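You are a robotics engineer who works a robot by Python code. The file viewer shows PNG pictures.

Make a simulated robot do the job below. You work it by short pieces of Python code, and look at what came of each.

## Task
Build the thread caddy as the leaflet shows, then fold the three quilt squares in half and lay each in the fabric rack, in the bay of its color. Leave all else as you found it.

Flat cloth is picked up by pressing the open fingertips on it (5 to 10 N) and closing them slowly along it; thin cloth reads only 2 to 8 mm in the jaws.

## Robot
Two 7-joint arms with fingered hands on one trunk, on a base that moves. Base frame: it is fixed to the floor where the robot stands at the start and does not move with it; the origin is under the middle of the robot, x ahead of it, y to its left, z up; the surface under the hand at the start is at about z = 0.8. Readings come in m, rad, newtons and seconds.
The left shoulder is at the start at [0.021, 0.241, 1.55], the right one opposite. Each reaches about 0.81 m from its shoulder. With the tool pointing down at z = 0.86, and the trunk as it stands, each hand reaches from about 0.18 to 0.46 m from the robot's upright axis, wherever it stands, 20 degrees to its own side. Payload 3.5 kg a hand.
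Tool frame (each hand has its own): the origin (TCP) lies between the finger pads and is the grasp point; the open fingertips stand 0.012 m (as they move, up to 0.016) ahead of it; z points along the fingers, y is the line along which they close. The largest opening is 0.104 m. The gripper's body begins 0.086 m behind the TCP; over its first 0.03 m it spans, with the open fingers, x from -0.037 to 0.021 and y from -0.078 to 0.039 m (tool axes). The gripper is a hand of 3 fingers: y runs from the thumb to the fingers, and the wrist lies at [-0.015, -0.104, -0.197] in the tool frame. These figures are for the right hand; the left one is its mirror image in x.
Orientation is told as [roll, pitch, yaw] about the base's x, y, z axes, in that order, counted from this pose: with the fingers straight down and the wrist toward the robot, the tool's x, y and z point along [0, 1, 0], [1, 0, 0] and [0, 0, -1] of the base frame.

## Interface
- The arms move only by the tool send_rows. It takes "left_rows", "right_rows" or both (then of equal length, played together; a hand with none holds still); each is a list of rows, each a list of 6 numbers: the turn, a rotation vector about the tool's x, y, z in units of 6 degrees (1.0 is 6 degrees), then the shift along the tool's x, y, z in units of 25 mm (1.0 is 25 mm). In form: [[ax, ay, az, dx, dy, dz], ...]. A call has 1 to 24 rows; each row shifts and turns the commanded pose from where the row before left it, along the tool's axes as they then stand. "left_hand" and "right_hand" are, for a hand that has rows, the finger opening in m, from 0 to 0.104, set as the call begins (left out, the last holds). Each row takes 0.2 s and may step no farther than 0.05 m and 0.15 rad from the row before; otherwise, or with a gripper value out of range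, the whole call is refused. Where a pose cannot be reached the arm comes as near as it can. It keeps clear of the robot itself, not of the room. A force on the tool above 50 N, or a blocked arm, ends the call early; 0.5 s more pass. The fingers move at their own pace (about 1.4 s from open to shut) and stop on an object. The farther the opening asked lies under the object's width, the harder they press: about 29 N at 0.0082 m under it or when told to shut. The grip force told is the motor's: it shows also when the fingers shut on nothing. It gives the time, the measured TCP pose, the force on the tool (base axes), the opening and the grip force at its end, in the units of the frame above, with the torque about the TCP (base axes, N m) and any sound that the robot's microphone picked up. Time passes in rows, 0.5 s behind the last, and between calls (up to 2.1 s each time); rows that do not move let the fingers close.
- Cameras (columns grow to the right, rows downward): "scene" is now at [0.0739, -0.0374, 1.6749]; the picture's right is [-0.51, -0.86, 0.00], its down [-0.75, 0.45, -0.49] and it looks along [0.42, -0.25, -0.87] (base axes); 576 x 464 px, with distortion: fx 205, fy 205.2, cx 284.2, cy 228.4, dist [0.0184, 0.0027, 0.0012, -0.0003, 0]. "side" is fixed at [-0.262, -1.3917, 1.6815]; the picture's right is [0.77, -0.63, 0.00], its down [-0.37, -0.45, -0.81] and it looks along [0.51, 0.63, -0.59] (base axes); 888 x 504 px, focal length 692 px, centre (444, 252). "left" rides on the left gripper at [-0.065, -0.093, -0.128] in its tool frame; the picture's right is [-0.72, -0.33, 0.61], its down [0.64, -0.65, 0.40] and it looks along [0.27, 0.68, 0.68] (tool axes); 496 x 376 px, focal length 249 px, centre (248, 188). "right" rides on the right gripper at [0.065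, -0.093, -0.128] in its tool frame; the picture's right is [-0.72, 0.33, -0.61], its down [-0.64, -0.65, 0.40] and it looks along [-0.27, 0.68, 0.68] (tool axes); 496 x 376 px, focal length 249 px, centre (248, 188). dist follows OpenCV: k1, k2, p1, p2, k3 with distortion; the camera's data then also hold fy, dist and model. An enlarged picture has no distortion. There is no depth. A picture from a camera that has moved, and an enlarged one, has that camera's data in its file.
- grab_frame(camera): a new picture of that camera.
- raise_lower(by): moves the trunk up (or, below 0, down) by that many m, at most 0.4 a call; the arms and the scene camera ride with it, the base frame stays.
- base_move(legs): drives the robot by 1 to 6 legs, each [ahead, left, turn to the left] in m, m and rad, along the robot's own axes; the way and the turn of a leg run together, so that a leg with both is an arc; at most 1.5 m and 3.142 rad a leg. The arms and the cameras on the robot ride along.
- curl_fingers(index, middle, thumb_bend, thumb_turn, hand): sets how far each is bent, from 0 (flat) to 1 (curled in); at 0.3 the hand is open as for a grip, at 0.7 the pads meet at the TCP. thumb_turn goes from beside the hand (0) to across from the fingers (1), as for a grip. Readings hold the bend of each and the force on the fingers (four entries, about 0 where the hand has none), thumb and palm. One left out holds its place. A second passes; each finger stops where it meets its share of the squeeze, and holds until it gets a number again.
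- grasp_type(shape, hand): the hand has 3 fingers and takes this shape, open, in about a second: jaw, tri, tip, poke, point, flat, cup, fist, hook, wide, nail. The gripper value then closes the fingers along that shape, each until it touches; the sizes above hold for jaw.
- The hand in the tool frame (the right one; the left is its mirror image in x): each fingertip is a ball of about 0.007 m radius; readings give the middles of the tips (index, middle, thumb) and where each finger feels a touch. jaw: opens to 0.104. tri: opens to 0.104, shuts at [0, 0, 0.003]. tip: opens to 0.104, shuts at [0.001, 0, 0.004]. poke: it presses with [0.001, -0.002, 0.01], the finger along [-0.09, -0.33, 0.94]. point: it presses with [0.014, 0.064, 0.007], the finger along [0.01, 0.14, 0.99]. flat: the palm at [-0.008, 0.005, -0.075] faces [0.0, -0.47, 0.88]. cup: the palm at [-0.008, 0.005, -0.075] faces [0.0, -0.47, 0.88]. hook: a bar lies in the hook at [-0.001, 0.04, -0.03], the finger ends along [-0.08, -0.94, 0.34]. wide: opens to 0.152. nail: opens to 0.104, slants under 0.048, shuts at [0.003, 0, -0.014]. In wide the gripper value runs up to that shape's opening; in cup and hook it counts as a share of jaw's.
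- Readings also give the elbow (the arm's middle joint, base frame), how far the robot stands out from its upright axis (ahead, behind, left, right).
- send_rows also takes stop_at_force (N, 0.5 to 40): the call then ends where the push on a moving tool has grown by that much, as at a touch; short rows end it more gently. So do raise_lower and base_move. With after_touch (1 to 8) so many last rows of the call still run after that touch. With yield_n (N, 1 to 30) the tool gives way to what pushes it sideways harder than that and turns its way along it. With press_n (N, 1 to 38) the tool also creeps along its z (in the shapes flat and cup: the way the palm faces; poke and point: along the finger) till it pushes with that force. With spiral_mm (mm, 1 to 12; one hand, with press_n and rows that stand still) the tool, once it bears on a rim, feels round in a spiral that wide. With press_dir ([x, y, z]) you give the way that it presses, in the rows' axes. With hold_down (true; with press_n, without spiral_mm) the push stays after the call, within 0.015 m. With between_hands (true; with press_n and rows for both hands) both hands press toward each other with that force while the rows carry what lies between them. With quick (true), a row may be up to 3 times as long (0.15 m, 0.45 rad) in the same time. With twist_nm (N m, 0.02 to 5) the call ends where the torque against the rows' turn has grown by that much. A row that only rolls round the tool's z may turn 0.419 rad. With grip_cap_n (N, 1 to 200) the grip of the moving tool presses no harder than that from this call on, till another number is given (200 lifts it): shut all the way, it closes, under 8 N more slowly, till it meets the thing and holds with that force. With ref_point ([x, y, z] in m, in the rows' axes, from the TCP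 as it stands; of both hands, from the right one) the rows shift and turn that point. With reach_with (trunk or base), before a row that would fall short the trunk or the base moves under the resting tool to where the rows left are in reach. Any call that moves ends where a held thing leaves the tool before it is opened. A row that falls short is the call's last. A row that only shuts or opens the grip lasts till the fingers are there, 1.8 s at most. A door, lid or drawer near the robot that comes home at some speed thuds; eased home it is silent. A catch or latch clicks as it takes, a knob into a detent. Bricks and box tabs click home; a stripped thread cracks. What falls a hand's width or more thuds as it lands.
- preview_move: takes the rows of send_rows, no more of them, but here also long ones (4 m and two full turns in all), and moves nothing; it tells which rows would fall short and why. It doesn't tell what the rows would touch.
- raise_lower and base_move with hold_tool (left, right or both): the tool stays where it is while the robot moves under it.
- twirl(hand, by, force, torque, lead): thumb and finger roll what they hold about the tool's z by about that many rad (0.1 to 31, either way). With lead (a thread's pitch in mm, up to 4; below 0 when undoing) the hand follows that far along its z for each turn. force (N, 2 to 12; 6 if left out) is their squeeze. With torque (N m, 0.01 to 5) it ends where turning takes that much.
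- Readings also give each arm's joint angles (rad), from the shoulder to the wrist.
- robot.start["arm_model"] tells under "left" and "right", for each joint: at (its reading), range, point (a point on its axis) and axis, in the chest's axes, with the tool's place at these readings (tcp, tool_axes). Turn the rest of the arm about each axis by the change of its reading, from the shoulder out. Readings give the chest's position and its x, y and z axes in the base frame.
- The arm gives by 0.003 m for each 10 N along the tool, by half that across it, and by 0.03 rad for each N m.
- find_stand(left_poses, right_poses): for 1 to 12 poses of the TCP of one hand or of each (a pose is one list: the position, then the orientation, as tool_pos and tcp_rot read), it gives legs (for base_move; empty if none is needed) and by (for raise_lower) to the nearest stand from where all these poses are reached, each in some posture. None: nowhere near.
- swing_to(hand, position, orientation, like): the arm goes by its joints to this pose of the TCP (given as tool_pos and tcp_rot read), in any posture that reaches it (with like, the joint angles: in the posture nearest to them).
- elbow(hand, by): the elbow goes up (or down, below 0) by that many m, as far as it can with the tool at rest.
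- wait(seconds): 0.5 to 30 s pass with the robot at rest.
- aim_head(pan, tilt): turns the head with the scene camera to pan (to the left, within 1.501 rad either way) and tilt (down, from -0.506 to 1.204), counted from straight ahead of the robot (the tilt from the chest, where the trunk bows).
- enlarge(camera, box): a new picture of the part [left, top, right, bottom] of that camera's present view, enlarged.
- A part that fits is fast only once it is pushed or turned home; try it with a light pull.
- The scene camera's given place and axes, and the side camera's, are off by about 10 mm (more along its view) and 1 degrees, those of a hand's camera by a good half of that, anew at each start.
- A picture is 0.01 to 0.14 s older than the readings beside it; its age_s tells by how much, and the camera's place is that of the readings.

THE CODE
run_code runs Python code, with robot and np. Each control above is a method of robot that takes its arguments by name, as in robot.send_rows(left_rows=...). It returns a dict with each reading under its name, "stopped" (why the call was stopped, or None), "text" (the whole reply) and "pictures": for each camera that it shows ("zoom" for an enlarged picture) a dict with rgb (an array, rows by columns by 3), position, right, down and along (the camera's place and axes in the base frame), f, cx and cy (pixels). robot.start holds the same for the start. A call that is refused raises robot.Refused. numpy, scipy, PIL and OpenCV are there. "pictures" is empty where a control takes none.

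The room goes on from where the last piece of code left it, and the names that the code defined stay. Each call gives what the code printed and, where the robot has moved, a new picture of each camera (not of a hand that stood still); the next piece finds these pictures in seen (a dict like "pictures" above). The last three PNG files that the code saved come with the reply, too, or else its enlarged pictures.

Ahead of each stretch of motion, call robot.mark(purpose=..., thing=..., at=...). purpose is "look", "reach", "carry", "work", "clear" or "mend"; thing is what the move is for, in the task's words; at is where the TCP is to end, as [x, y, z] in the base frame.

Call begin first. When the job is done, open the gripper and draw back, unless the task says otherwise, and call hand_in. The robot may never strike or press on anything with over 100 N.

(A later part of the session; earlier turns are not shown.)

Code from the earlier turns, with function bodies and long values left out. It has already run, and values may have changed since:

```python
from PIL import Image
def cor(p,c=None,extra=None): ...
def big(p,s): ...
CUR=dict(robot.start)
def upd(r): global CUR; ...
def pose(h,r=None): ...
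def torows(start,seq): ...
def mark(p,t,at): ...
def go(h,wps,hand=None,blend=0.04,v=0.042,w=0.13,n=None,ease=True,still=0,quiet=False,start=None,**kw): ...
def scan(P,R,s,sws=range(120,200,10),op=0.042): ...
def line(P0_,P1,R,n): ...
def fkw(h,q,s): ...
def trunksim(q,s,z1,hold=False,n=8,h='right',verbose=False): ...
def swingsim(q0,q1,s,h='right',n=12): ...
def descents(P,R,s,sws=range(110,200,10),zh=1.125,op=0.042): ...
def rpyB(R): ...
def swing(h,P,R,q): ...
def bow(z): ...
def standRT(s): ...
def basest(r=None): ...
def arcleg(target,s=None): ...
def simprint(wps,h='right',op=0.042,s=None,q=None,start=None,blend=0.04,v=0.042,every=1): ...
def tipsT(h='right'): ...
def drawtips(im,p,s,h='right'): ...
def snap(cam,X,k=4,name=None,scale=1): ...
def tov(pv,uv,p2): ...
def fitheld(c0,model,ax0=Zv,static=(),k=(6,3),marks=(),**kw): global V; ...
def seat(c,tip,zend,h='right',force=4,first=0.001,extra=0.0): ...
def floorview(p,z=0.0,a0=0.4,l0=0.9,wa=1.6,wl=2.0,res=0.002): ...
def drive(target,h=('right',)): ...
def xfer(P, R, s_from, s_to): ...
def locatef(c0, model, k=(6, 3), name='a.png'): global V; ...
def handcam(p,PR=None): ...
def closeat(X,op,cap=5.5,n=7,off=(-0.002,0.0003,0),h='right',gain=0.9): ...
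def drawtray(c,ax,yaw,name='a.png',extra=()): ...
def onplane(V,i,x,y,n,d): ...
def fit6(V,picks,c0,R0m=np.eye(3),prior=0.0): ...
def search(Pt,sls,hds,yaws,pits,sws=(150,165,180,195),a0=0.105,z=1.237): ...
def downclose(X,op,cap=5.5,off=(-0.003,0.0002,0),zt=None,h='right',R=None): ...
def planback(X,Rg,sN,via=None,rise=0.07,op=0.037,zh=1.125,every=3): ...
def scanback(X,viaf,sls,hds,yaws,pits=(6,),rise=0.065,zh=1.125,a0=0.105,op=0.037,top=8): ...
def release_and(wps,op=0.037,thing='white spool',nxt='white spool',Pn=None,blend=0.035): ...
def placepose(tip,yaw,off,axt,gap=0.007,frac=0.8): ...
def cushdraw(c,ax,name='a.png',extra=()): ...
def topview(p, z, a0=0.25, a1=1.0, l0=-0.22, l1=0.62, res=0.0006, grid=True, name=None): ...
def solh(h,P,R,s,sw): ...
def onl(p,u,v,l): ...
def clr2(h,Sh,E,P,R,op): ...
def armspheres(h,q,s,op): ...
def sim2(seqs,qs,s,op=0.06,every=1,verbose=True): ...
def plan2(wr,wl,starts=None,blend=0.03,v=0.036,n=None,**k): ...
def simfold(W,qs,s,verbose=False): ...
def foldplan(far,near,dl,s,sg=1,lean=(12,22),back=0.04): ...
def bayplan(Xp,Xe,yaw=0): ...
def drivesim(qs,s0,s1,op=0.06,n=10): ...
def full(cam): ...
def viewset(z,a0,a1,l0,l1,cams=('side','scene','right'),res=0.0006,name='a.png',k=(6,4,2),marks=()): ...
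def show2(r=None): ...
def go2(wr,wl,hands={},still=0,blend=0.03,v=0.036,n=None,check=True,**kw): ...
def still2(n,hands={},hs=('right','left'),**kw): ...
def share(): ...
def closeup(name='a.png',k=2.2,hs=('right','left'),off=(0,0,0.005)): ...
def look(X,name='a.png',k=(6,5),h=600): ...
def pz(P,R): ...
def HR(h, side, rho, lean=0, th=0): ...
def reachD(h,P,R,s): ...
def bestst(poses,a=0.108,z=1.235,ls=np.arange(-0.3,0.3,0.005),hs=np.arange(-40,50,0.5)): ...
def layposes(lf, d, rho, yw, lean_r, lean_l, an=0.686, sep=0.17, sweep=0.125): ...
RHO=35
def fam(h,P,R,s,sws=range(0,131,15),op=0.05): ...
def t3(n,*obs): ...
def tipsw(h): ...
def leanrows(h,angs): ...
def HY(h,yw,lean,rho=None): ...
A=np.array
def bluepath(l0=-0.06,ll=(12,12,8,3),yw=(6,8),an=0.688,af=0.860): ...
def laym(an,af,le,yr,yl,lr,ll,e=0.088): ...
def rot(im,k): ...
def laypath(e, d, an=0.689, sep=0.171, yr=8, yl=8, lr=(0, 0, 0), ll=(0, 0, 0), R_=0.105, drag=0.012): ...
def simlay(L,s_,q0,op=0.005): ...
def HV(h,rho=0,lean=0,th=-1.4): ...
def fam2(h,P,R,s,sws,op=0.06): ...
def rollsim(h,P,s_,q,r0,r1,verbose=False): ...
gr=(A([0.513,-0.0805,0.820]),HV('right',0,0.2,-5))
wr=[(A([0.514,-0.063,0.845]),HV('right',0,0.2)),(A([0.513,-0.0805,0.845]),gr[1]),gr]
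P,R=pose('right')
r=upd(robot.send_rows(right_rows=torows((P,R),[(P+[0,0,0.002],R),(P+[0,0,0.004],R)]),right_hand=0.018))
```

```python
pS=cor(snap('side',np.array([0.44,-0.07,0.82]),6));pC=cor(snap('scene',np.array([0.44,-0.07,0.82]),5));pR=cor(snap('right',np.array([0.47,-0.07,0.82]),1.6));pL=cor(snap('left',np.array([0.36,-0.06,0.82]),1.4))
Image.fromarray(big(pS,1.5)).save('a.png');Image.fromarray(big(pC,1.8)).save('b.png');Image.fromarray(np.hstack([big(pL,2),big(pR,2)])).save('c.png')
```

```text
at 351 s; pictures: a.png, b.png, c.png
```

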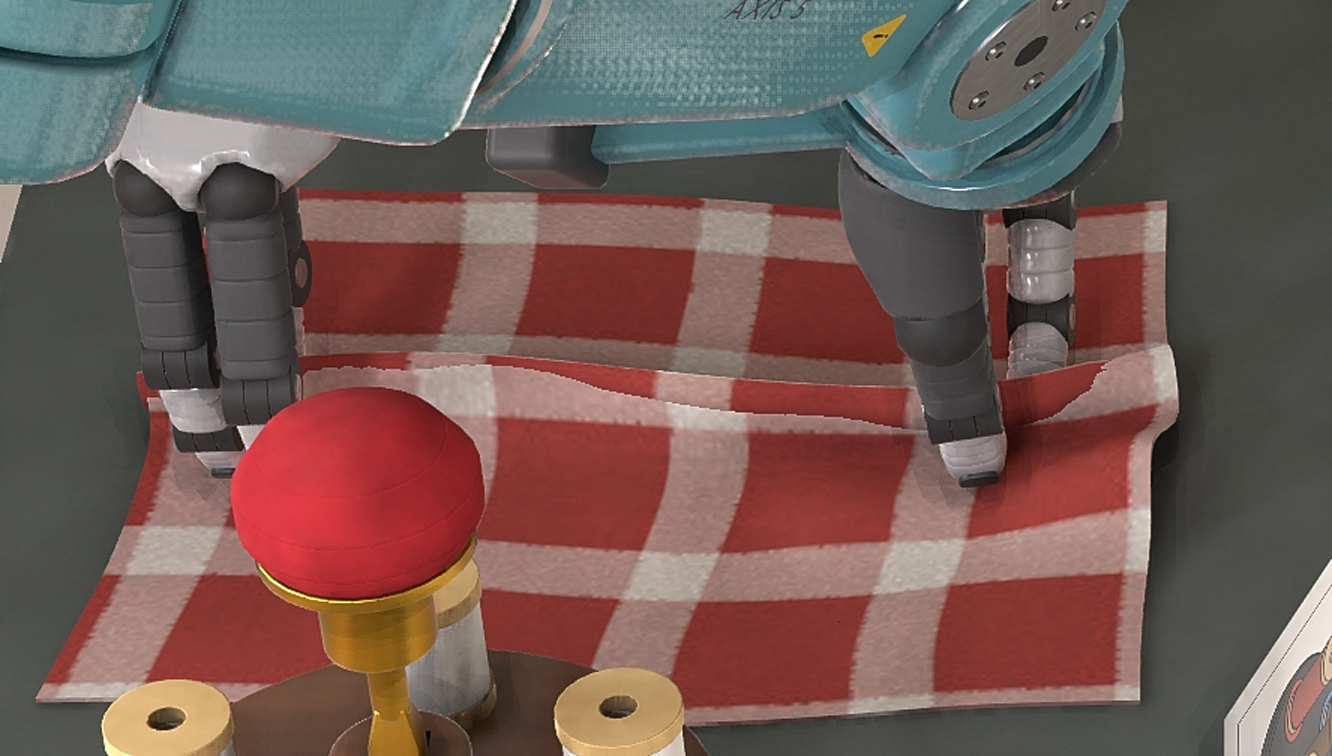

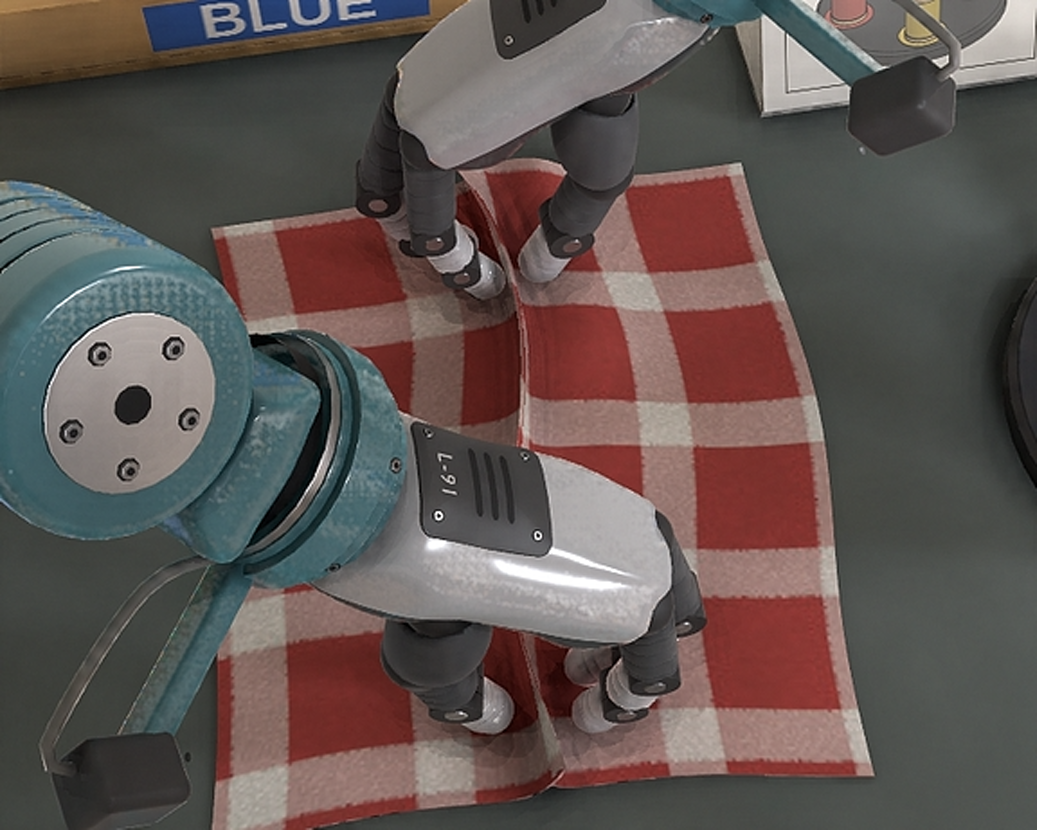

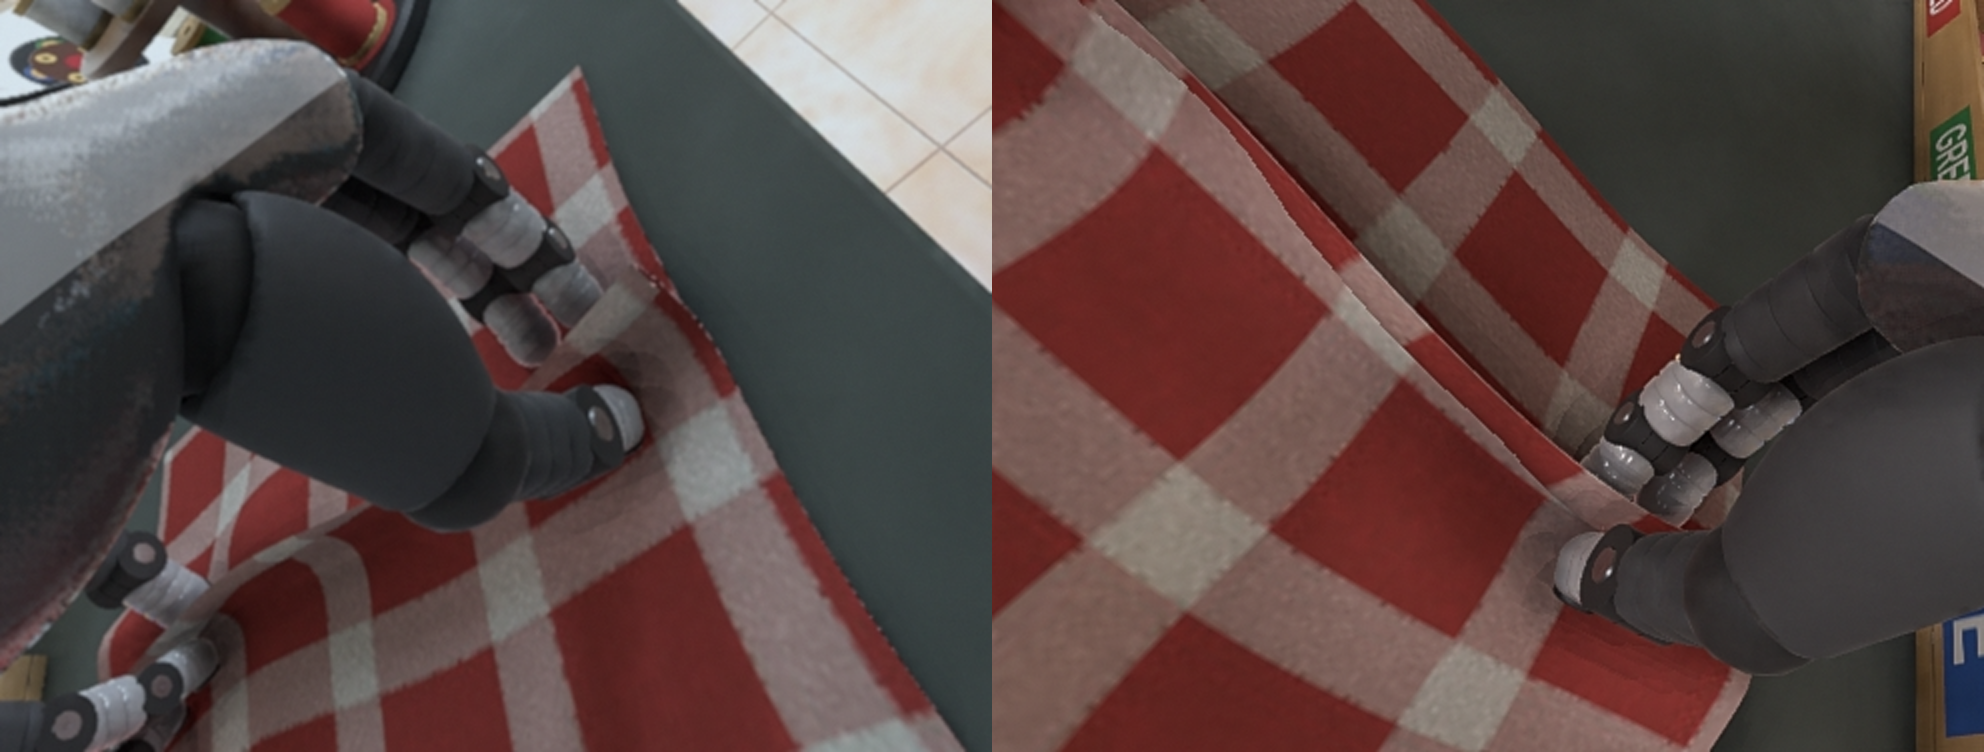

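```python
t3('3 near',(pS,1.5,658,371),(pR,2,370,260),(pC,1.8,521,445))
t3('3 far',(pS,1.5,735,378),(pR,2,438,330),(pC,1.8,524,400))
t3('4 near',(pS,1.5,910,386),(pR,2,588,468),(pC,1.8,519,292))
t3('near end',(pS,1.5,138,373),(pL,2,632,262))
t3('2 near',(pS,1.5,412,353),(pR,2,100,0))
print(tipsw('right'),tipsw('left'))
```

```text
3 near [ 0.4343 -0.0671  0.8205] [0.0025 0.0023 0.0047]
3 far [ 0.4523 -0.0711  0.8207] [0.0029 0.0021 0.005 ]
4 near [ 0.4941 -0.0773  0.8221] [0.0024 0.0012 0.0031]
near end [ 0.313  -0.0613  0.8231] [0.0001 0.0001]
2 near [ 0.3781 -0.0614  0.8262] [0.0001 0.0001]
[[ 0.5068 -0.0658  0.8119]
 [ 0.5243 -0.0608  0.8121]
 [ 0.5093 -0.0812  0.8176]] [[ 0.3339 -0.0735  0.8099]
 [ 0.3514 -0.073   0.8108]
 [ 0.3414 -0.0401  0.8112]]
at 351 s; pictures: none, as the robot has not moved
```

```python
wr=[(A([0.512,-0.0765,0.8178]),HV('right',RHO,7,-4))];wl=[(A([0.341,-0.060,0.8168]),HV('left',RHO,6,-3))]
sq=plan2(wr,wl,v=0.02);q2,w=sim2(sq,{h:CUR[h+'_joint angles'] for h in sq},basest(),0.02,every=1);print(w)
assert w['clr']>0.018 and w['q6']>0.2 and w['err']<0.002
mark('work','red quilt square',wr[0][0])
r=go2(wr,wl,v=0.02)
assert r['stopped'] is None
closeup('a.png',k=2.2)
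```

```text
r [ 0.512 -0.079  0.815] [85.  1. -3.] [ 1.3  0.9 -1.8  1.5  1.8 -0.5 -0.7] sw105 e0.000 0.048 cush tor0.21 | l [ 0.341 -0.057  0.814] [-91.  -1.   3.] [ 1.2 -0.  -1.7  1.4  1.5 -0.7 -0.7] sw78 e0.000 0.164 tray tor0.09 | arms 0.081
r [ 0.512 -0.079  0.815] [86.  2. -9.] [ 1.4  0.9 -1.9  1.6  1.5 -0.4 -0.5] sw108 e0.000 0.053 cush tor0.21 | l [ 0.341 -0.058  0.815] [-92.  -2.   9.] [ 1.2  0.  -1.8  1.5  1.3 -0.6 -0.6] sw80 e0.000 0.164 tray tor0.10 | arms 0.077
r [ 0.512 -0.078  0.816] [ 86.   3. -16.] [ 1.4  0.9 -2.   1.7  1.1 -0.4 -0.2] sw108 e0.000 0.054 cush tor0.21 | l [ 0.341 -0.058  0.815] [-92.  -3.  15.] [ 1.2  0.1 -1.8  1.5  1.1 -0.6 -0.5] sw80 e0.000 0.165 tray tor0.09 | arms 0.072
r [ 0.512 -0.078  0.816] [ 86.   5. -22.] [ 1.3  0.9 -1.9  1.8  0.7 -0.5  0. ] sw103 e0.000 0.049 cush tor0.21 | l [ 0.341 -0.059  0.816] [-92.  -4.  22.] [ 1.1  0.1 -1.8  1.6  0.9 -0.5 -0.3] sw78 e0.000 0.158 table tor0.08 | arms 0.067
r [ 0.512 -0.077  0.817] [ 86.   6. -29.] [ 1.2  1.  -1.8  1.9  0.5 -0.6  0.1] sw100 e0.000 0.042 cush tor0.21 | l [ 0.341 -0.059  0.816] [-92.  -5.  28.] [ 1.1  0.2 -1.8  1.7  0.6 -0.5 -0.3] sw73 e0.000 0.149 table tor0.07 | arms 0.061
r [ 0.512 -0.077  0.818] [ 86.   7. -33.] [ 1.2  1.  -1.7  1.9  0.3 -0.6  0.2] sw98 e0.000 0.036 cush tor0.21 | l [ 0.341 -0.06   0.817] [-93.  -6.  33.] [ 1.   0.2 -1.7  1.7  0.5 -0.5 -0.3] sw69 e0.000 0.141 table tor0.07 | arms 0.056
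r [ 0.512 -0.077  0.818] [ 86.   7. -35.] [ 1.1  1.  -1.7  1.9  0.3 -0.6  0.2] sw97 e0.000 0.035 cush tor0.21 | l [ 0.341 -0.06   0.817] [-93.  -6.  35.] [ 1.   0.2 -1.7  1.7  0.4 -0.5 -0.3] sw67 e0.000 0.138 table tor0.07 | arms 0.054
{'err': 0.0, 'clr': 0.035, 'torso': 0.066, 'arms': 0.054, 'margin': 0.398, 'q6': 0.385, 'D': 0.488}
{'err': 0.0, 'clr': 0.035, 'torso': 0.066, 'arms': 0.04, 'margin': 0.398, 'q6': 0.385, 'D': 0.488}
t 353.1 stopped stopped in row 7 (right hand): the held thing left the tool; the commanded pose is now the measured one heard None
right [ 0.5113 -0.0771  0.817 ] [ 86.1   5.6 -26.5] F [-0.  -0.6  0. ] mean [0] op 0.0205 grip 0.1 q [ 1.23  0.96 -1.77  1.85  0.56 -0.55  0.09]
    fingers [0.0, 0.0, 0.0, 0.0, 0.0, 0.1] [[0.0063, 0.0169, 0.0041], [-0.0109, 0.0164, 0.0045], [0.0004, -0.0173, 0.0023]] None
left [ 0.3388 -0.0598  0.8135] [-92.3  -5.   26.6] F [-0.   0.2 -0.1] mean [0] op 0.0197 grip 0.1 q [ 1.06  0.16 -1.75  1.67  0.68 -0.56 -0.32]
    fingers [0.0, 0.1, 0.0, 0.0, 0.1, 0.0] [[-0.0062, 0.0166, 0.0044], [0.0113, 0.0157, 0.0035], [0.0004, -0.017, 0.0027]] None
   miss {'right': array([-0.7, -0.6, -0.8]), 'left': array([-2.2,  0.2, -3.3])}
Traceback (most recent call last):
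  File "code233", line 7, in <module>
    assert r['stopped'] is None
           ^^^^^^^^^^^^^^^^^^^^
AssertionError
at 353 s; pictures: scene, right, left, side
```

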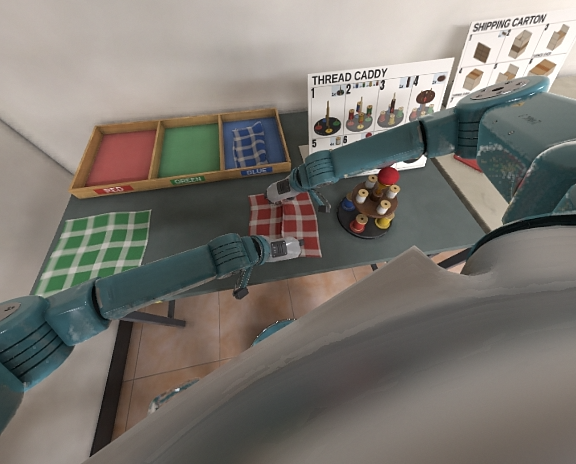

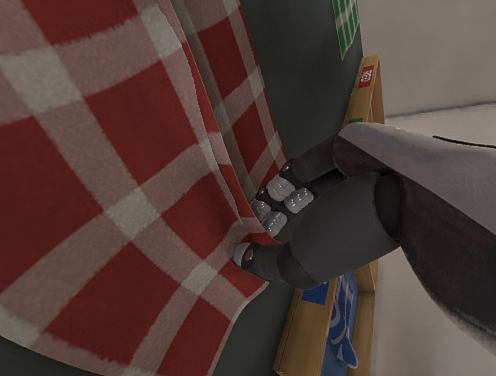

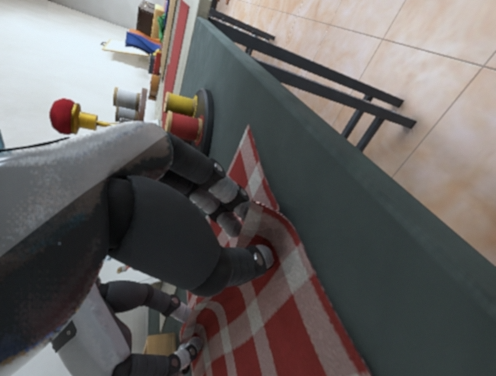

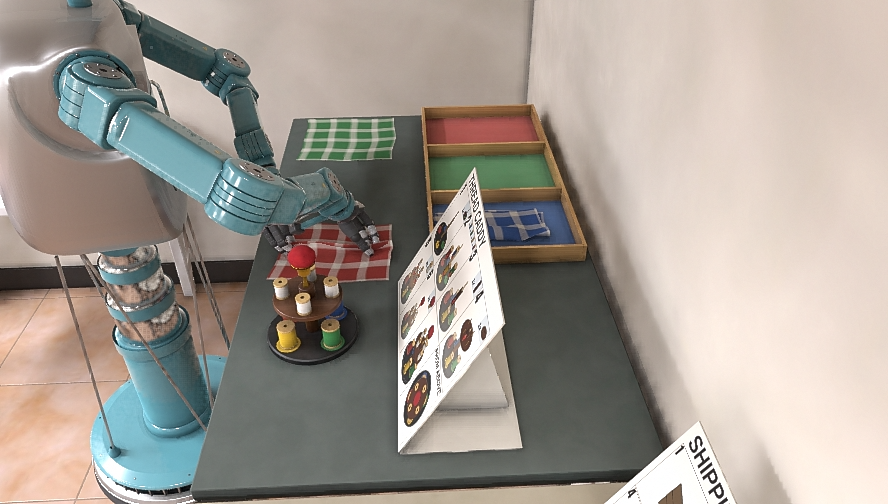

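```python
r=go2(wr,wl,v=0.02)
assert r['stopped'] is None
r=still2(4,hands={'right':0.0,'left':0.0},grip_cap_n=18)
for h in('right','left'): print(h,tipsw(h).round(4))
closeup('a.png',k=2.2);look(np.array([0.46,-0.06,0.81]),'b.png',k=(5,4))
```

```text
{'err': 0.0, 'clr': 0.033, 'torso': 0.066, 'arms': 0.04, 'margin': 0.567, 'q6': 0.548, 'D': 0.43}
t 354.2 stopped None heard None
right [ 0.5115 -0.0773  0.8178] [ 85.8   7.2 -34.9] F [0.5 0.1 0.8] mean [0] op 0.0165 grip 0.1 q [ 1.12  0.96 -1.69  1.91  0.28 -0.66  0.19]
    fingers [0.8, 0.1, 0.0, 0.0, 0.1, 0.0] [[0.0063, 0.0169, 0.0041], [-0.0109, 0.0164, 0.0045], [0.0, -0.0167, 0.0035]] [[0.0094, 0.0164, 0.0122], None, None]
left [ 0.3414 -0.0605  0.8182] [-93.1  -5.8  34.9] F [ 0.1  0.2 -0.6] mean [0] op 0.0197 grip 0.1 q [ 0.95  0.2  -1.7   1.72  0.44 -0.56 -0.3 ]
    fingers [0.0, 0.0, 0.0, 0.1, 0.0, 0.0] [[-0.0062, 0.0166, 0.0044], [0.0113, 0.0157, 0.0035], [0.0004, -0.017, 0.0027]] None
   miss {'right': array([-0.5, -0.8,  0. ]), 'left': array([ 0.4, -0.5,  1.4])}
t 356.1 stopped None heard None
right [ 0.5113 -0.0775  0.8179] [ 85.8   7.3 -34.8] F [-0.2  0.8  0.7] mean [0.2 0.2 0.4] op 0.0001 grip 18.0 q [ 1.12  0.96 -1.7   1.91  0.28 -0.66  0.19]
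    fingers [0.0, 0.0, 0.0, 0.0, 0.0, 0.0] [[0.0066, 0.0025, 0.0042], [-0.0104, -0.0031, 0.0012], [-0.0022, -0.0076, 0.0032]] None
left [ 0.3414 -0.0609  0.8179] [-93.1  -5.8  34.9] F [-0.3 -0.5 -0.5] mean [ 0.   0.1 -0. ] op 0.0 grip 17.7 q [ 0.95  0.2  -1.7   1.72  0.44 -0.56 -0.3 ]
    fingers [0.0, 0.1, 0.1, 0.1, 0.0, 0.1] [[-0.0051, 0.0028, 0.0043], [0.008, 0.0024, 0.0051], [0.0, -0.011, 0.0042]] None
right [[ 0.5084 -0.0757  0.8104]
 [ 0.5203 -0.0806  0.8232]
 [ 0.5143 -0.0854  0.8175]]
left [[ 0.3395 -0.0642  0.8118]
 [ 0.3507 -0.0637  0.8185]
 [ 0.3443 -0.0504  0.8134]]
at 356 s; pictures: scene, right, left, side, a.png, b.png
```

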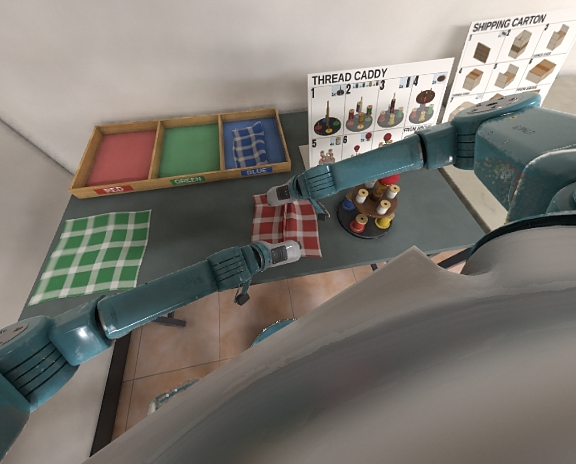

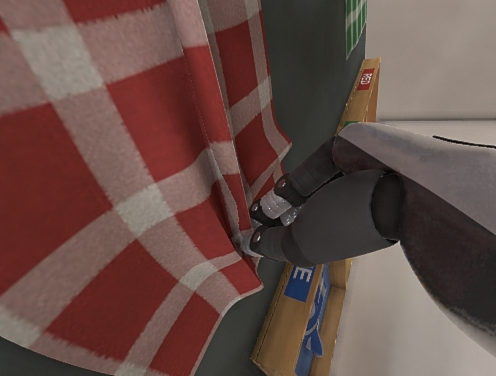

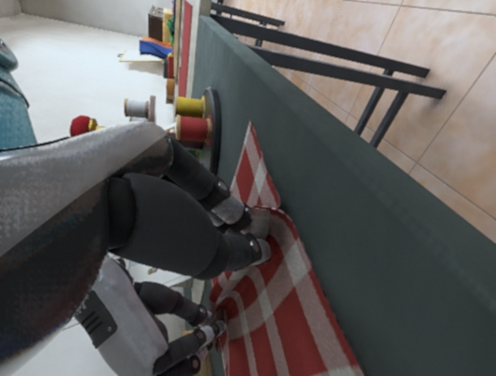

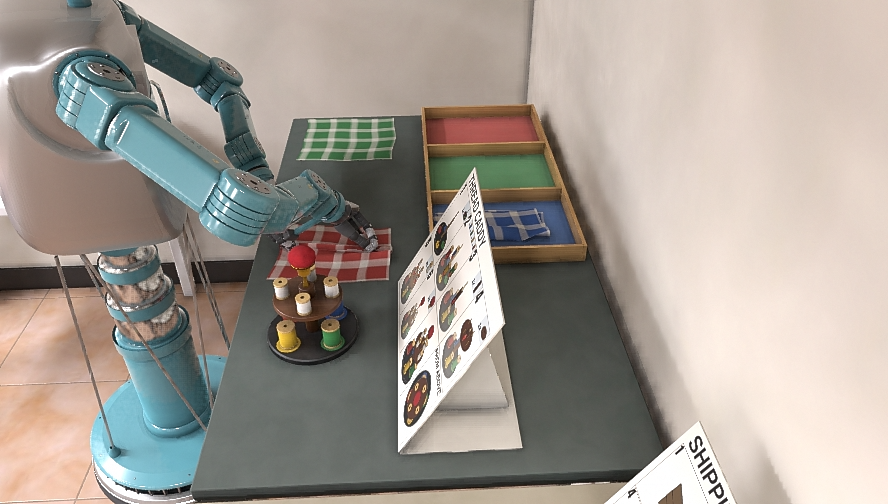

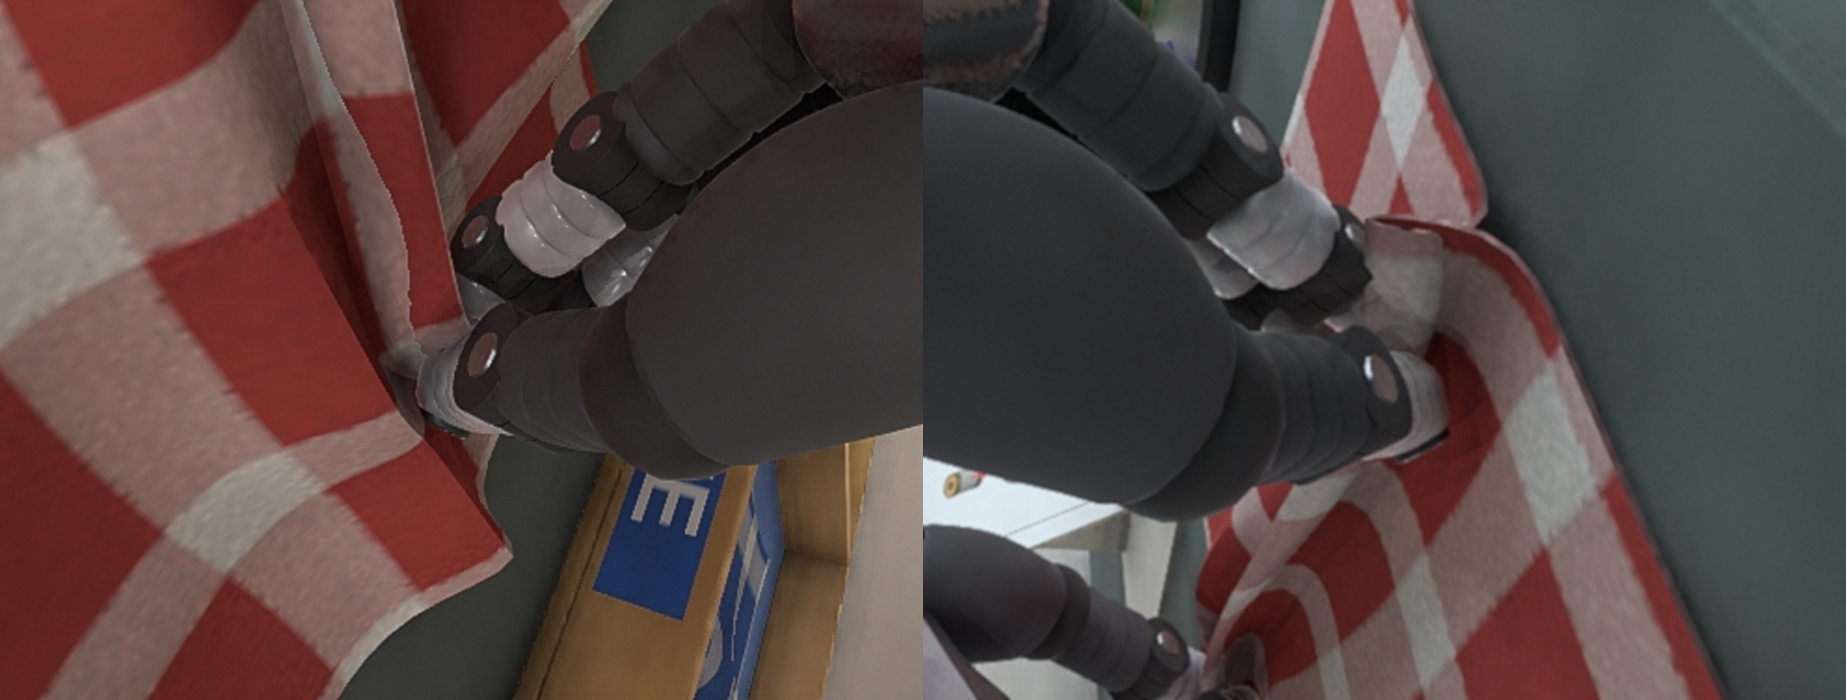

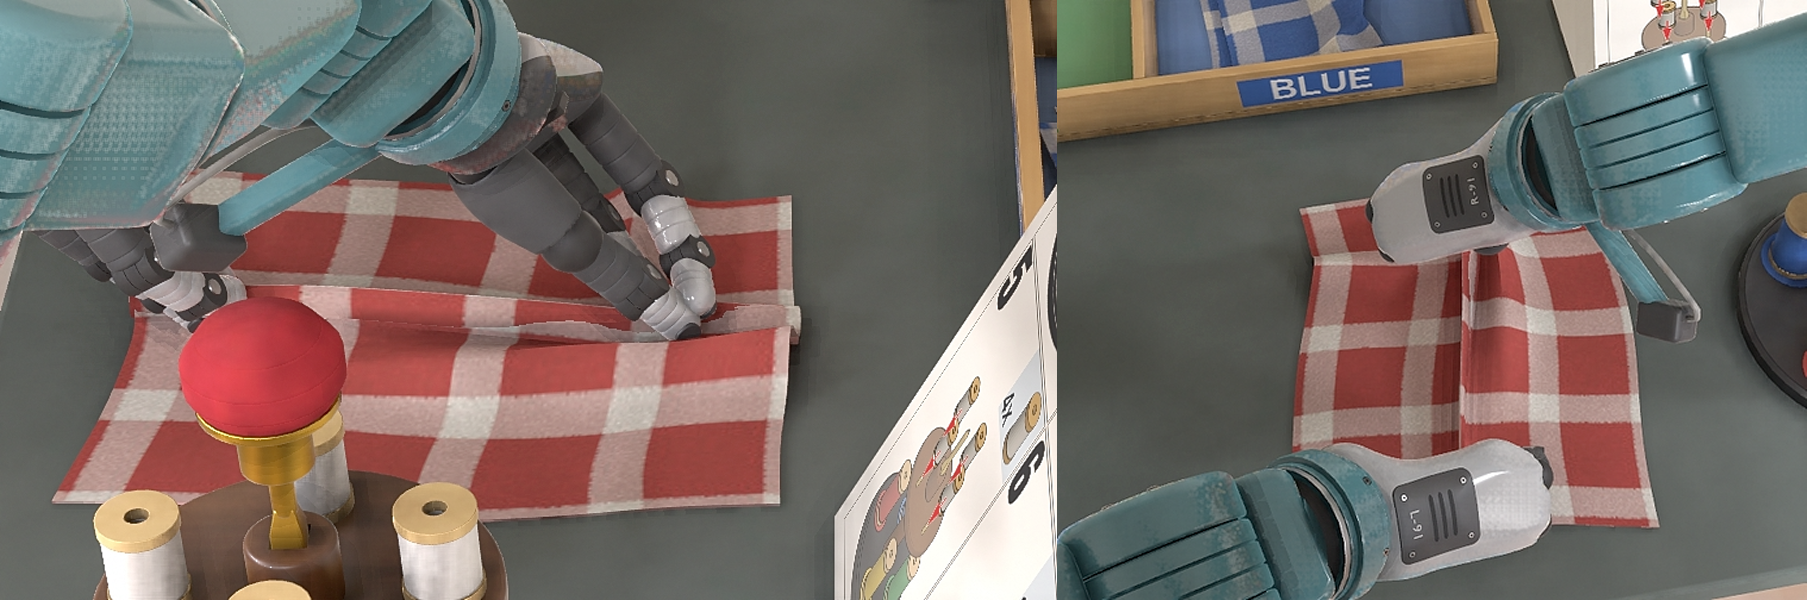

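```python
wr=[(A([0.512,-0.075,0.87]),HV('right',RHO,6,-4)),(A([0.545,-0.045,0.96]),HV('right',RHO,2,-1))];wl=[(A([0.342,-0.059,0.87]),HV('left',RHO,4,-3)),(A([0.374,-0.04,0.96]),HV('left',RHO,1,-1))]
mark('work','red quilt square',wr[-1][0])
r=go2(wr,wl,v=0.02)
for h in('right','left'): print(h,tipsw(h).round(4))
closeup('a.png',k=1.1,off=(0,0,0.03));look(np.array([0.46,-0.04,0.89]),'b.png',k=(4,3.2))
```

```text
{'err': 0.0, 'clr': 0.039, 'torso': 0.061, 'arms': 0.038, 'margin': 0.478, 'q6': 0.583, 'D': 0.418}
t 358.9 stopped None heard None
right [ 0.5442 -0.0461  0.9594] [ 89.3   1.9 -35.2] F [ 0.3  0.3 -0.4] mean [0] op 0.0001 grip 18.0 q [ 1.48  1.03 -1.68  2.03  0.77 -0.68 -0.08]
    fingers [0.0, 0.1, 0.1, 0.0, 0.0, 0.0] [[0.0071, 0.0038, 0.0056], [-0.0113, -0.0026, 0.0008], [-0.0017, -0.0052, 0.0029]] None
left [ 0.3745 -0.0385  0.961 ] [-90.9  -1.3  34.7] F [ 0.1  0.2 -0.3] mean [0] op 0.0 grip 17.9 q [ 1.27  0.2  -1.55  1.95  0.75 -0.88 -0.27]
    fingers [0.0, 0.0, 0.0, 0.1, 0.1, 0.1] [[-0.0051, 0.0028, 0.0043], [0.008, 0.0024, 0.0051], [0.0, -0.011, 0.0042]] None
   miss {'right': array([-0.8, -1.1, -0.6]), 'left': array([0.5, 1.5, 1. ])}
right [[ 0.5417 -0.0426  0.9506]
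 [ 0.5539 -0.0486  0.9653]
 [ 0.5472 -0.0514  0.9582]]
left [[ 0.3727 -0.0415  0.9546]
 [ 0.3839 -0.0411  0.9614]
 [ 0.377  -0.0277  0.9573]]
at 360 s; pictures: scene, right, left, side, a.png, b.png
```

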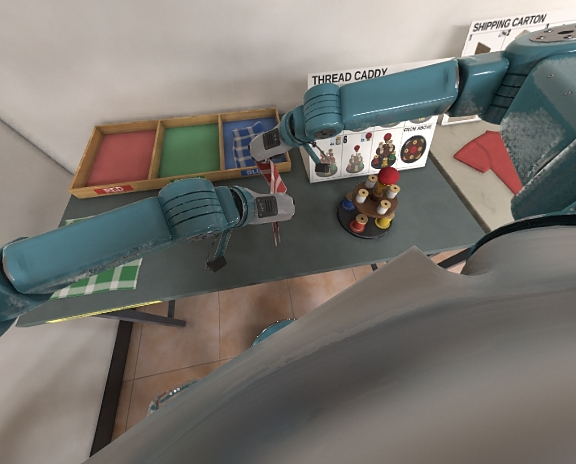

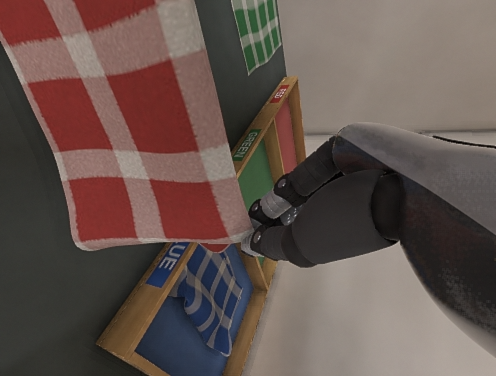

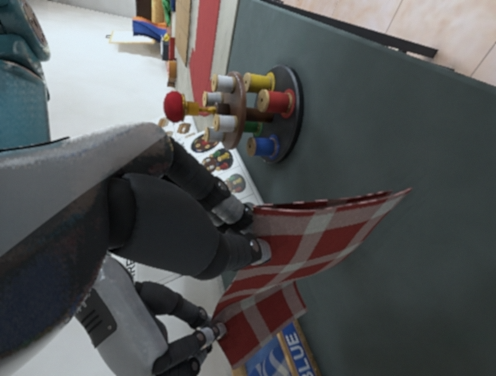

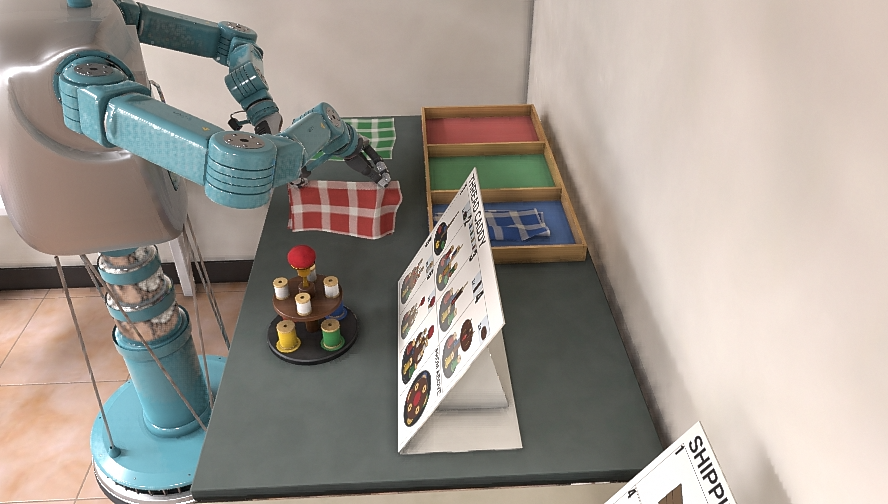

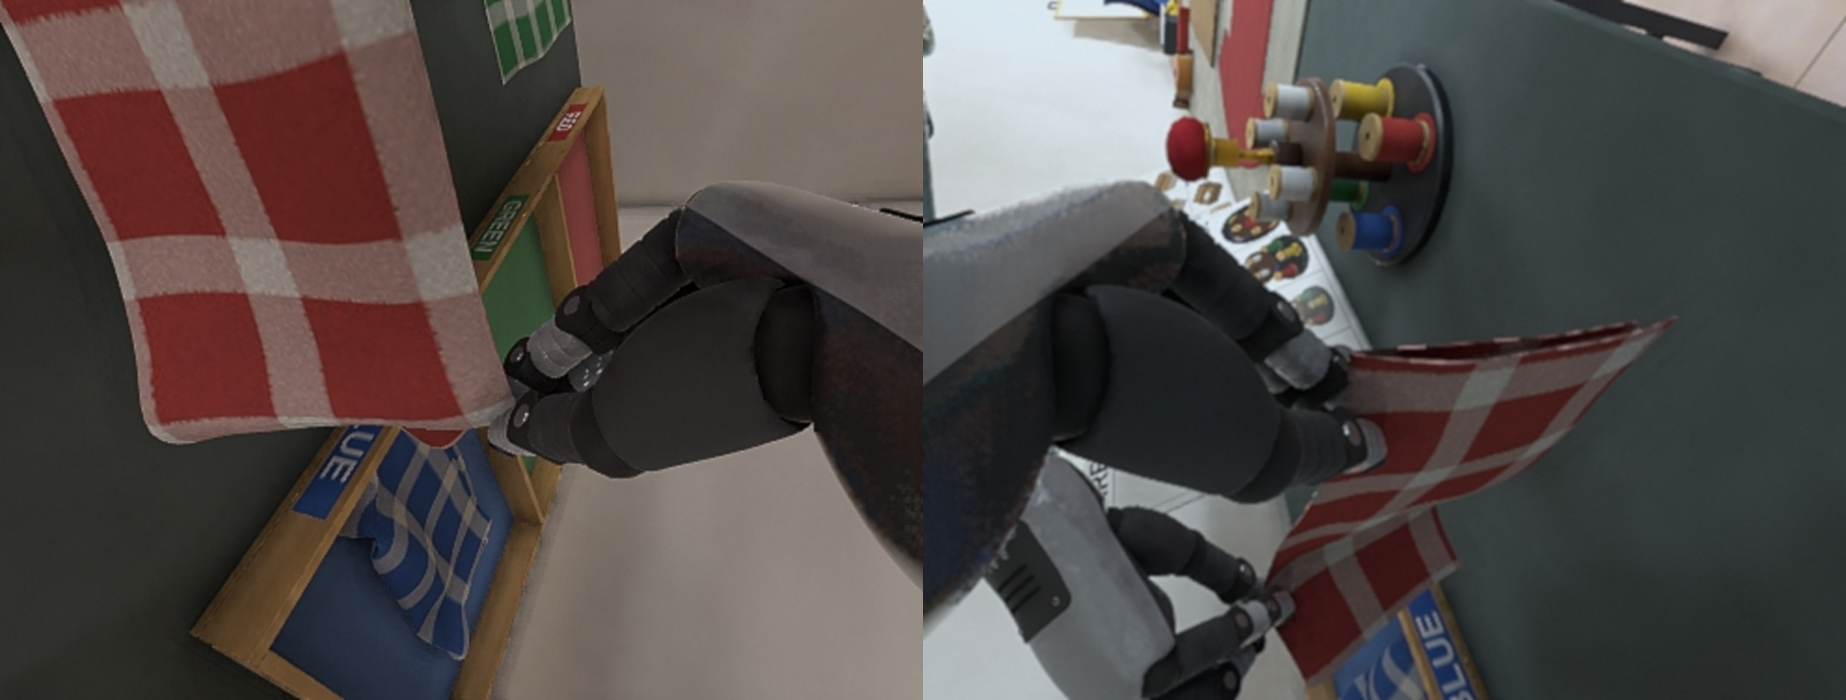

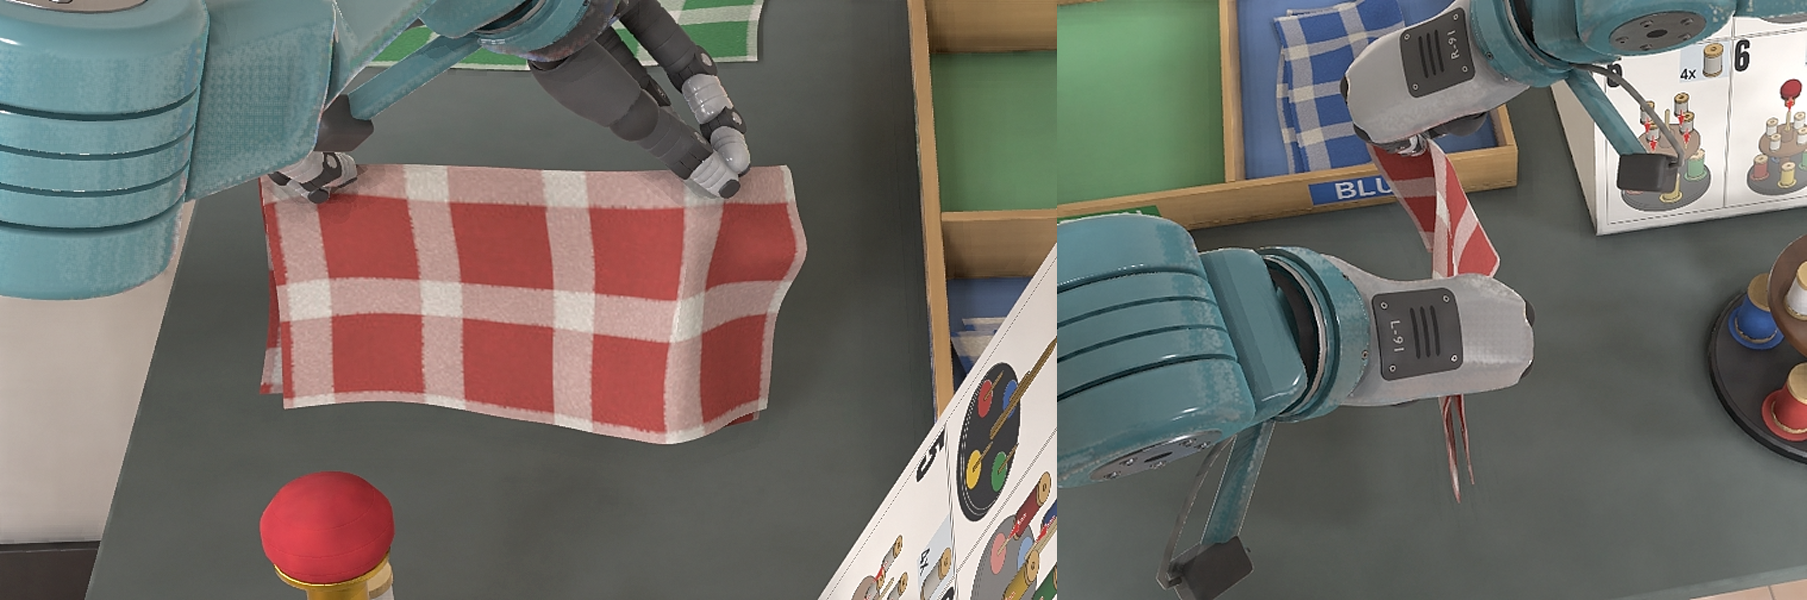

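```python
def laypath(e,d,an=0.687,sep=0.171,yr=8,yl=6,lr=(0,0,0),ll=(0,0,0),R_=0.112,drag=0.014,rr=40,rl=35,zh=0.975):
    out={}
    for h,a,y,le,rho in(('right',an+sep,yr,lr,rr),('left',an,yl,ll,rl)):
        out[h]=[(A([a,e,zh]),HY(h,y,le[0],rho)),(A([a,e+d*0.003,0.812+R_]),HY(h,y,le[0],rho)),(A([a,e+d*0.64*R_,0.812+0.68*R_]),HY(h,y,le[1],rho)),(A([a,e+d*(R_+drag),0.834]),HY(h,y,le[2],rho))]
    return out
s=basest();qs={h:CUR[h+'_joint angles'] for h in('right','left')}
for hd in(20,21,22):
    sD=(0.106,0.376,hd,s[3]);L=laypath(0.53,-1,lr=(0,-3,-6),ll=(0,-3,-6))
    pre={h:xfer(*L[h][0],sD,s) for h in L}
    sq=plan2([pre['right']],[pre['left']],v=0.032);q1,w1=sim2(sq,qs,s,0.005,verbose=False)
    w2,q2=simlay(L,sD,q1);print(hd,w1,'\n  ',w2,q1['right'].round(2),q2['right'].round(2),q2['left'].round(2))
sD=(0.106,0.376,21,s[3]);drivesim(q1,s,sD,0.005,6)
```

```text
20 {'err': 0.0, 'clr': 0.113, 'torso': 0.091, 'arms': 0.026, 'margin': 0.542, 'q6': 0.498, 'D': 0.568} 
   {'err': 0.0, 'clr': 0.007, 'torso': 0.056, 'arms': 0.025, 'margin': 0.162, 'q6': 0.184, 'D': 0.576} [ 1.52  0.15 -1.63  0.65  1.33 -0.5  -0.68] [ 1.17  0.42 -1.44  0.73  1.74 -0.2  -1.34] [ 1.22 -0.24 -1.63  0.69  1.39 -0.5  -1.17]
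21 {'err': 0.0, 'clr': 0.113, 'torso': 0.091, 'arms': 0.026, 'margin': 0.542, 'q6': 0.499, 'D': 0.564} 
   {'err': 0.0, 'clr': 0.007, 'torso': 0.048, 'arms': 0.025, 'margin': 0.123, 'q6': 0.146, 'D': 0.572} [ 1.52  0.2  -1.65  0.71  1.29 -0.5  -0.62] [ 1.19  0.47 -1.52  0.77  1.73 -0.16 -1.25] [ 1.21 -0.28 -1.61  0.63  1.43 -0.51 -1.24]
22 {'err': 0.0, 'clr': 0.113, 'torso': 0.091, 'arms': 0.026, 'margin': 0.541, 'q6': 0.502, 'D': 0.56} 
   {'err': 0.0, 'clr': 0.007, 'torso': 0.04, 'arms': 0.025, 'margin': 0.08, 'q6': 0.1, 'D': 0.573} [ 1.53  0.24 -1.66  0.76  1.25 -0.5  -0.56] [ 1.22  0.5  -1.62  0.82  1.73 -0.12 -1.16] [ 1.2  -0.32 -1.59  0.57  1.47 -0.52 -1.31]
[-0.023 -0.029 19.994  1.236] r [0.73 0.1  0.98] 0.121 r1 | l [0.56 0.1  0.98] 0.144 rf |  legs 0.165
[-0.001  0.038 20.162  1.236] r [0.76 0.17 0.98] 0.134 r1 | l [0.58 0.17 0.98] 0.134 rf |  legs 0.123
[ 0.021  0.106 20.33   1.236] r [0.78 0.24 0.98] 0.147 r2 | l [0.61 0.24 0.98] 0.126 rf |  legs 0.091
[ 0.042  0.173 20.497  1.236] r [0.8  0.31 0.98] 0.122 r2 | l [0.63 0.31 0.98] 0.122 rf |  legs 0.072
[ 0.064  0.241 20.665  1.236] r [0.82 0.38 0.98] 0.127 r2 | l [0.65 0.38 0.98] 0.121 rf |  legs 0.066
[ 0.085  0.308 20.832  1.236] r [0.84 0.45 0.98] 0.145 wall | l [0.67 0.45 0.98] 0.107 wall2 |  legs 0.074
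[ 0.106  0.376 21.     1.236] r [0.86 0.52 0.98] 0.125 wall | l [0.69 0.52 0.98] 0.039 wall2 |  legs 0.011
at 360 s; pictures: none, as the robot has not moved
```

```python
sD=(0.106,0.374,20.5,s[3]);L=laypath(0.527,-1,an=0.69,lr=(0,0,0),ll=(0,-3,-6))
pre={h:xfer(*L[h][0],sD,s) for h in L}
mark('carry','folded red quilt square',L['right'][-1][0])
r=go2([pre['right']],[pre['left']],v=0.032);assert r['stopped'] is None
r=drive(sD[:3],h=('right','left'))
closeup('a.png',k=1.1,off=(0,0,0.03));look(np.array([0.78,0.48,0.88]),'b.png',k=(5,3.6))
```

```text
{'err': 0.0, 'clr': 0.113, 'torso': 0.091, 'arms': 0.005, 'margin': 0.543, 'q6': 0.496, 'D': 0.568}
Traceback (most recent call last):
  File "code237", line 5, in <module>
    r=go2([pre['right']],[pre['left']],v=0.032);assert r['stopped'] is None
  File "code163", line 10, in go2
    assert w['err']<0.004 and w['clr']>0.0 and w['arms']>0.01 and w['torso']>0.0,w
           ^^^^^^^^^^^^^^^^^^^^^^^^^^^^^^^^^^^^^^^^^^^^^^^^^^^^^^^^^^^^^^^^^^^^^
AssertionError: {'err': 0.0, 'clr': 0.113, 'torso': 0.091, 'arms': 0.005, 'margin': 0.543, 'q6': 0.496, 'D': 0.568}
at 360 s; pictures: none, as the robot has not moved
```

```python
def go2(wr,wl,hands={},still=0,blend=0.03,v=0.036,n=None,check=True,pre=0,minclr=0.005,**kw):
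    seqs=plan2(wr,wl,blend=blend,v=v,n=n);a={}
    if check:
        op=max([CUR[h+'_opening'] for h in('right','left')]+list(hands.values()))
        _,w=sim2(seqs,{h:CUR[h+'_joint angles'] for h in('right','left')},basest(),op,verbose=False);print(w)
        assert w['err']<0.004 and w['clr']>minclr and w['arms']>0.01 and w['torso']>0.0,w
    for h in seqs:
        a[h+'_rows']=[[0.]*6]*pre+torows(pose(h),seqs[h])+[[0.]*6]*still
        if h in hands: a[h+'_hand']=hands[h]
    if check:
        t=robot.preview_move(**{k:v_ for k,v_ in a.items() if k.endswith('rows')})['text'];assert t.startswith('every row'),t
    r=upd(robot.send_rows(**a,**kw));show2(r);print('   miss',{h:((pose(h)[0]-seqs[h][-1][0])*1e3).round(1) for h in seqs});return r
mark('carry','folded red quilt square',L['right'][-1][0])
r=go2([pre['right']],[pre['left']],v=0.032);assert r['stopped'] is None
r=drive(sD[:3],h=('right','left'))
closeup('a.png',k=1.1,off=(0,0,0.03));look(np.array([0.78,0.48,0.88]),'b.png',k=(5,3.6))
```

```text
{'err': 0.0, 'clr': 0.113, 'torso': 0.091, 'arms': 0.028, 'margin': 0.543, 'q6': 0.496, 'D': 0.568}
t 363.0 stopped None heard None
right [0.7337 0.1165 0.9735] [ 81.5   0.1 -39.7] F [-0.  -0.1 -0.3] mean [0] op 0.0001 grip 18.1 q [ 1.51  0.15 -1.59  0.63  1.33 -0.51 -0.72]
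    fingers [0.0, 0.0, 0.0, 0.0, 0.1, 0.1] [[0.0071, 0.0038, 0.0056], [-0.0113, -0.0026, 0.0008], [-0.0017, -0.0052, 0.0029]] None
left [0.5624 0.118  0.9773] [-84.8   0.1  35.3] F [ 0.5 -0.7  0.4] mean [0] op 0.0 grip 18.0 q [ 1.42  0.22 -1.44  1.21  1.54 -0.71 -1.17]
    fingers [0.1, 0.0, 0.1, 0.2, 0.0, 0.1] [[-0.0051, 0.0028, 0.0043], [0.008, 0.0024, 0.0051], [0.0, -0.011, 0.0042]] None
   miss {'right': array([ 0.7, -0.9, -1.5]), 'left': array([ 0.5, -0.8,  2.3])}
t 365.9 stopped None stand [ 0.1416  0.3875 20.0894  1.2344]
right P [0.863  0.5235 0.9727] ypr [ 81.6   0.1 -39.8] F [-1.5  0.5 -0.3] op 0.0001 grip 17.8 
   q [1.51, 0.157, -1.595, 0.634, 1.328, -0.511, -0.714] E [0.5318 0.252  1.1823] sw 91 D 0.569 clr (np.float64(0.1226541943239392), 'wall')
   fingers [0.0, 0.1, 0.0, 0.0, 0.0, 0.0] [[0.0071, 0.0038, 0.0056], [-0.0113, -0.0026, 0.0008], [-0.0017, -0.0052, 0.0029]]
left P [0.6916 0.5228 0.9775] ypr [-84.3  -0.2  35.3] F [ 0.1 -0.2  0.4] op 0.0 grip 18.3 
   q [1.421, 0.223, -1.443, 1.211, 1.545, -0.709, -1.171] E [0.3377 0.7561 1.1589] sw -78 D 0.509 clr (np.float64(0.033919480879193054), 'wall2')
   fingers [0.1, 0.1, 0.0, 0.1, 0.0, 0.1] [[-0.0051, 0.0028, 0.0043], [0.008, 0.0024, 0.0051], [0.0, -0.011, 0.0042]]
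   base [ 0.1068  0.3748 20.0894  1.2344]
at 367 s; pictures: scene, right, left, side, a.png, b.png
```

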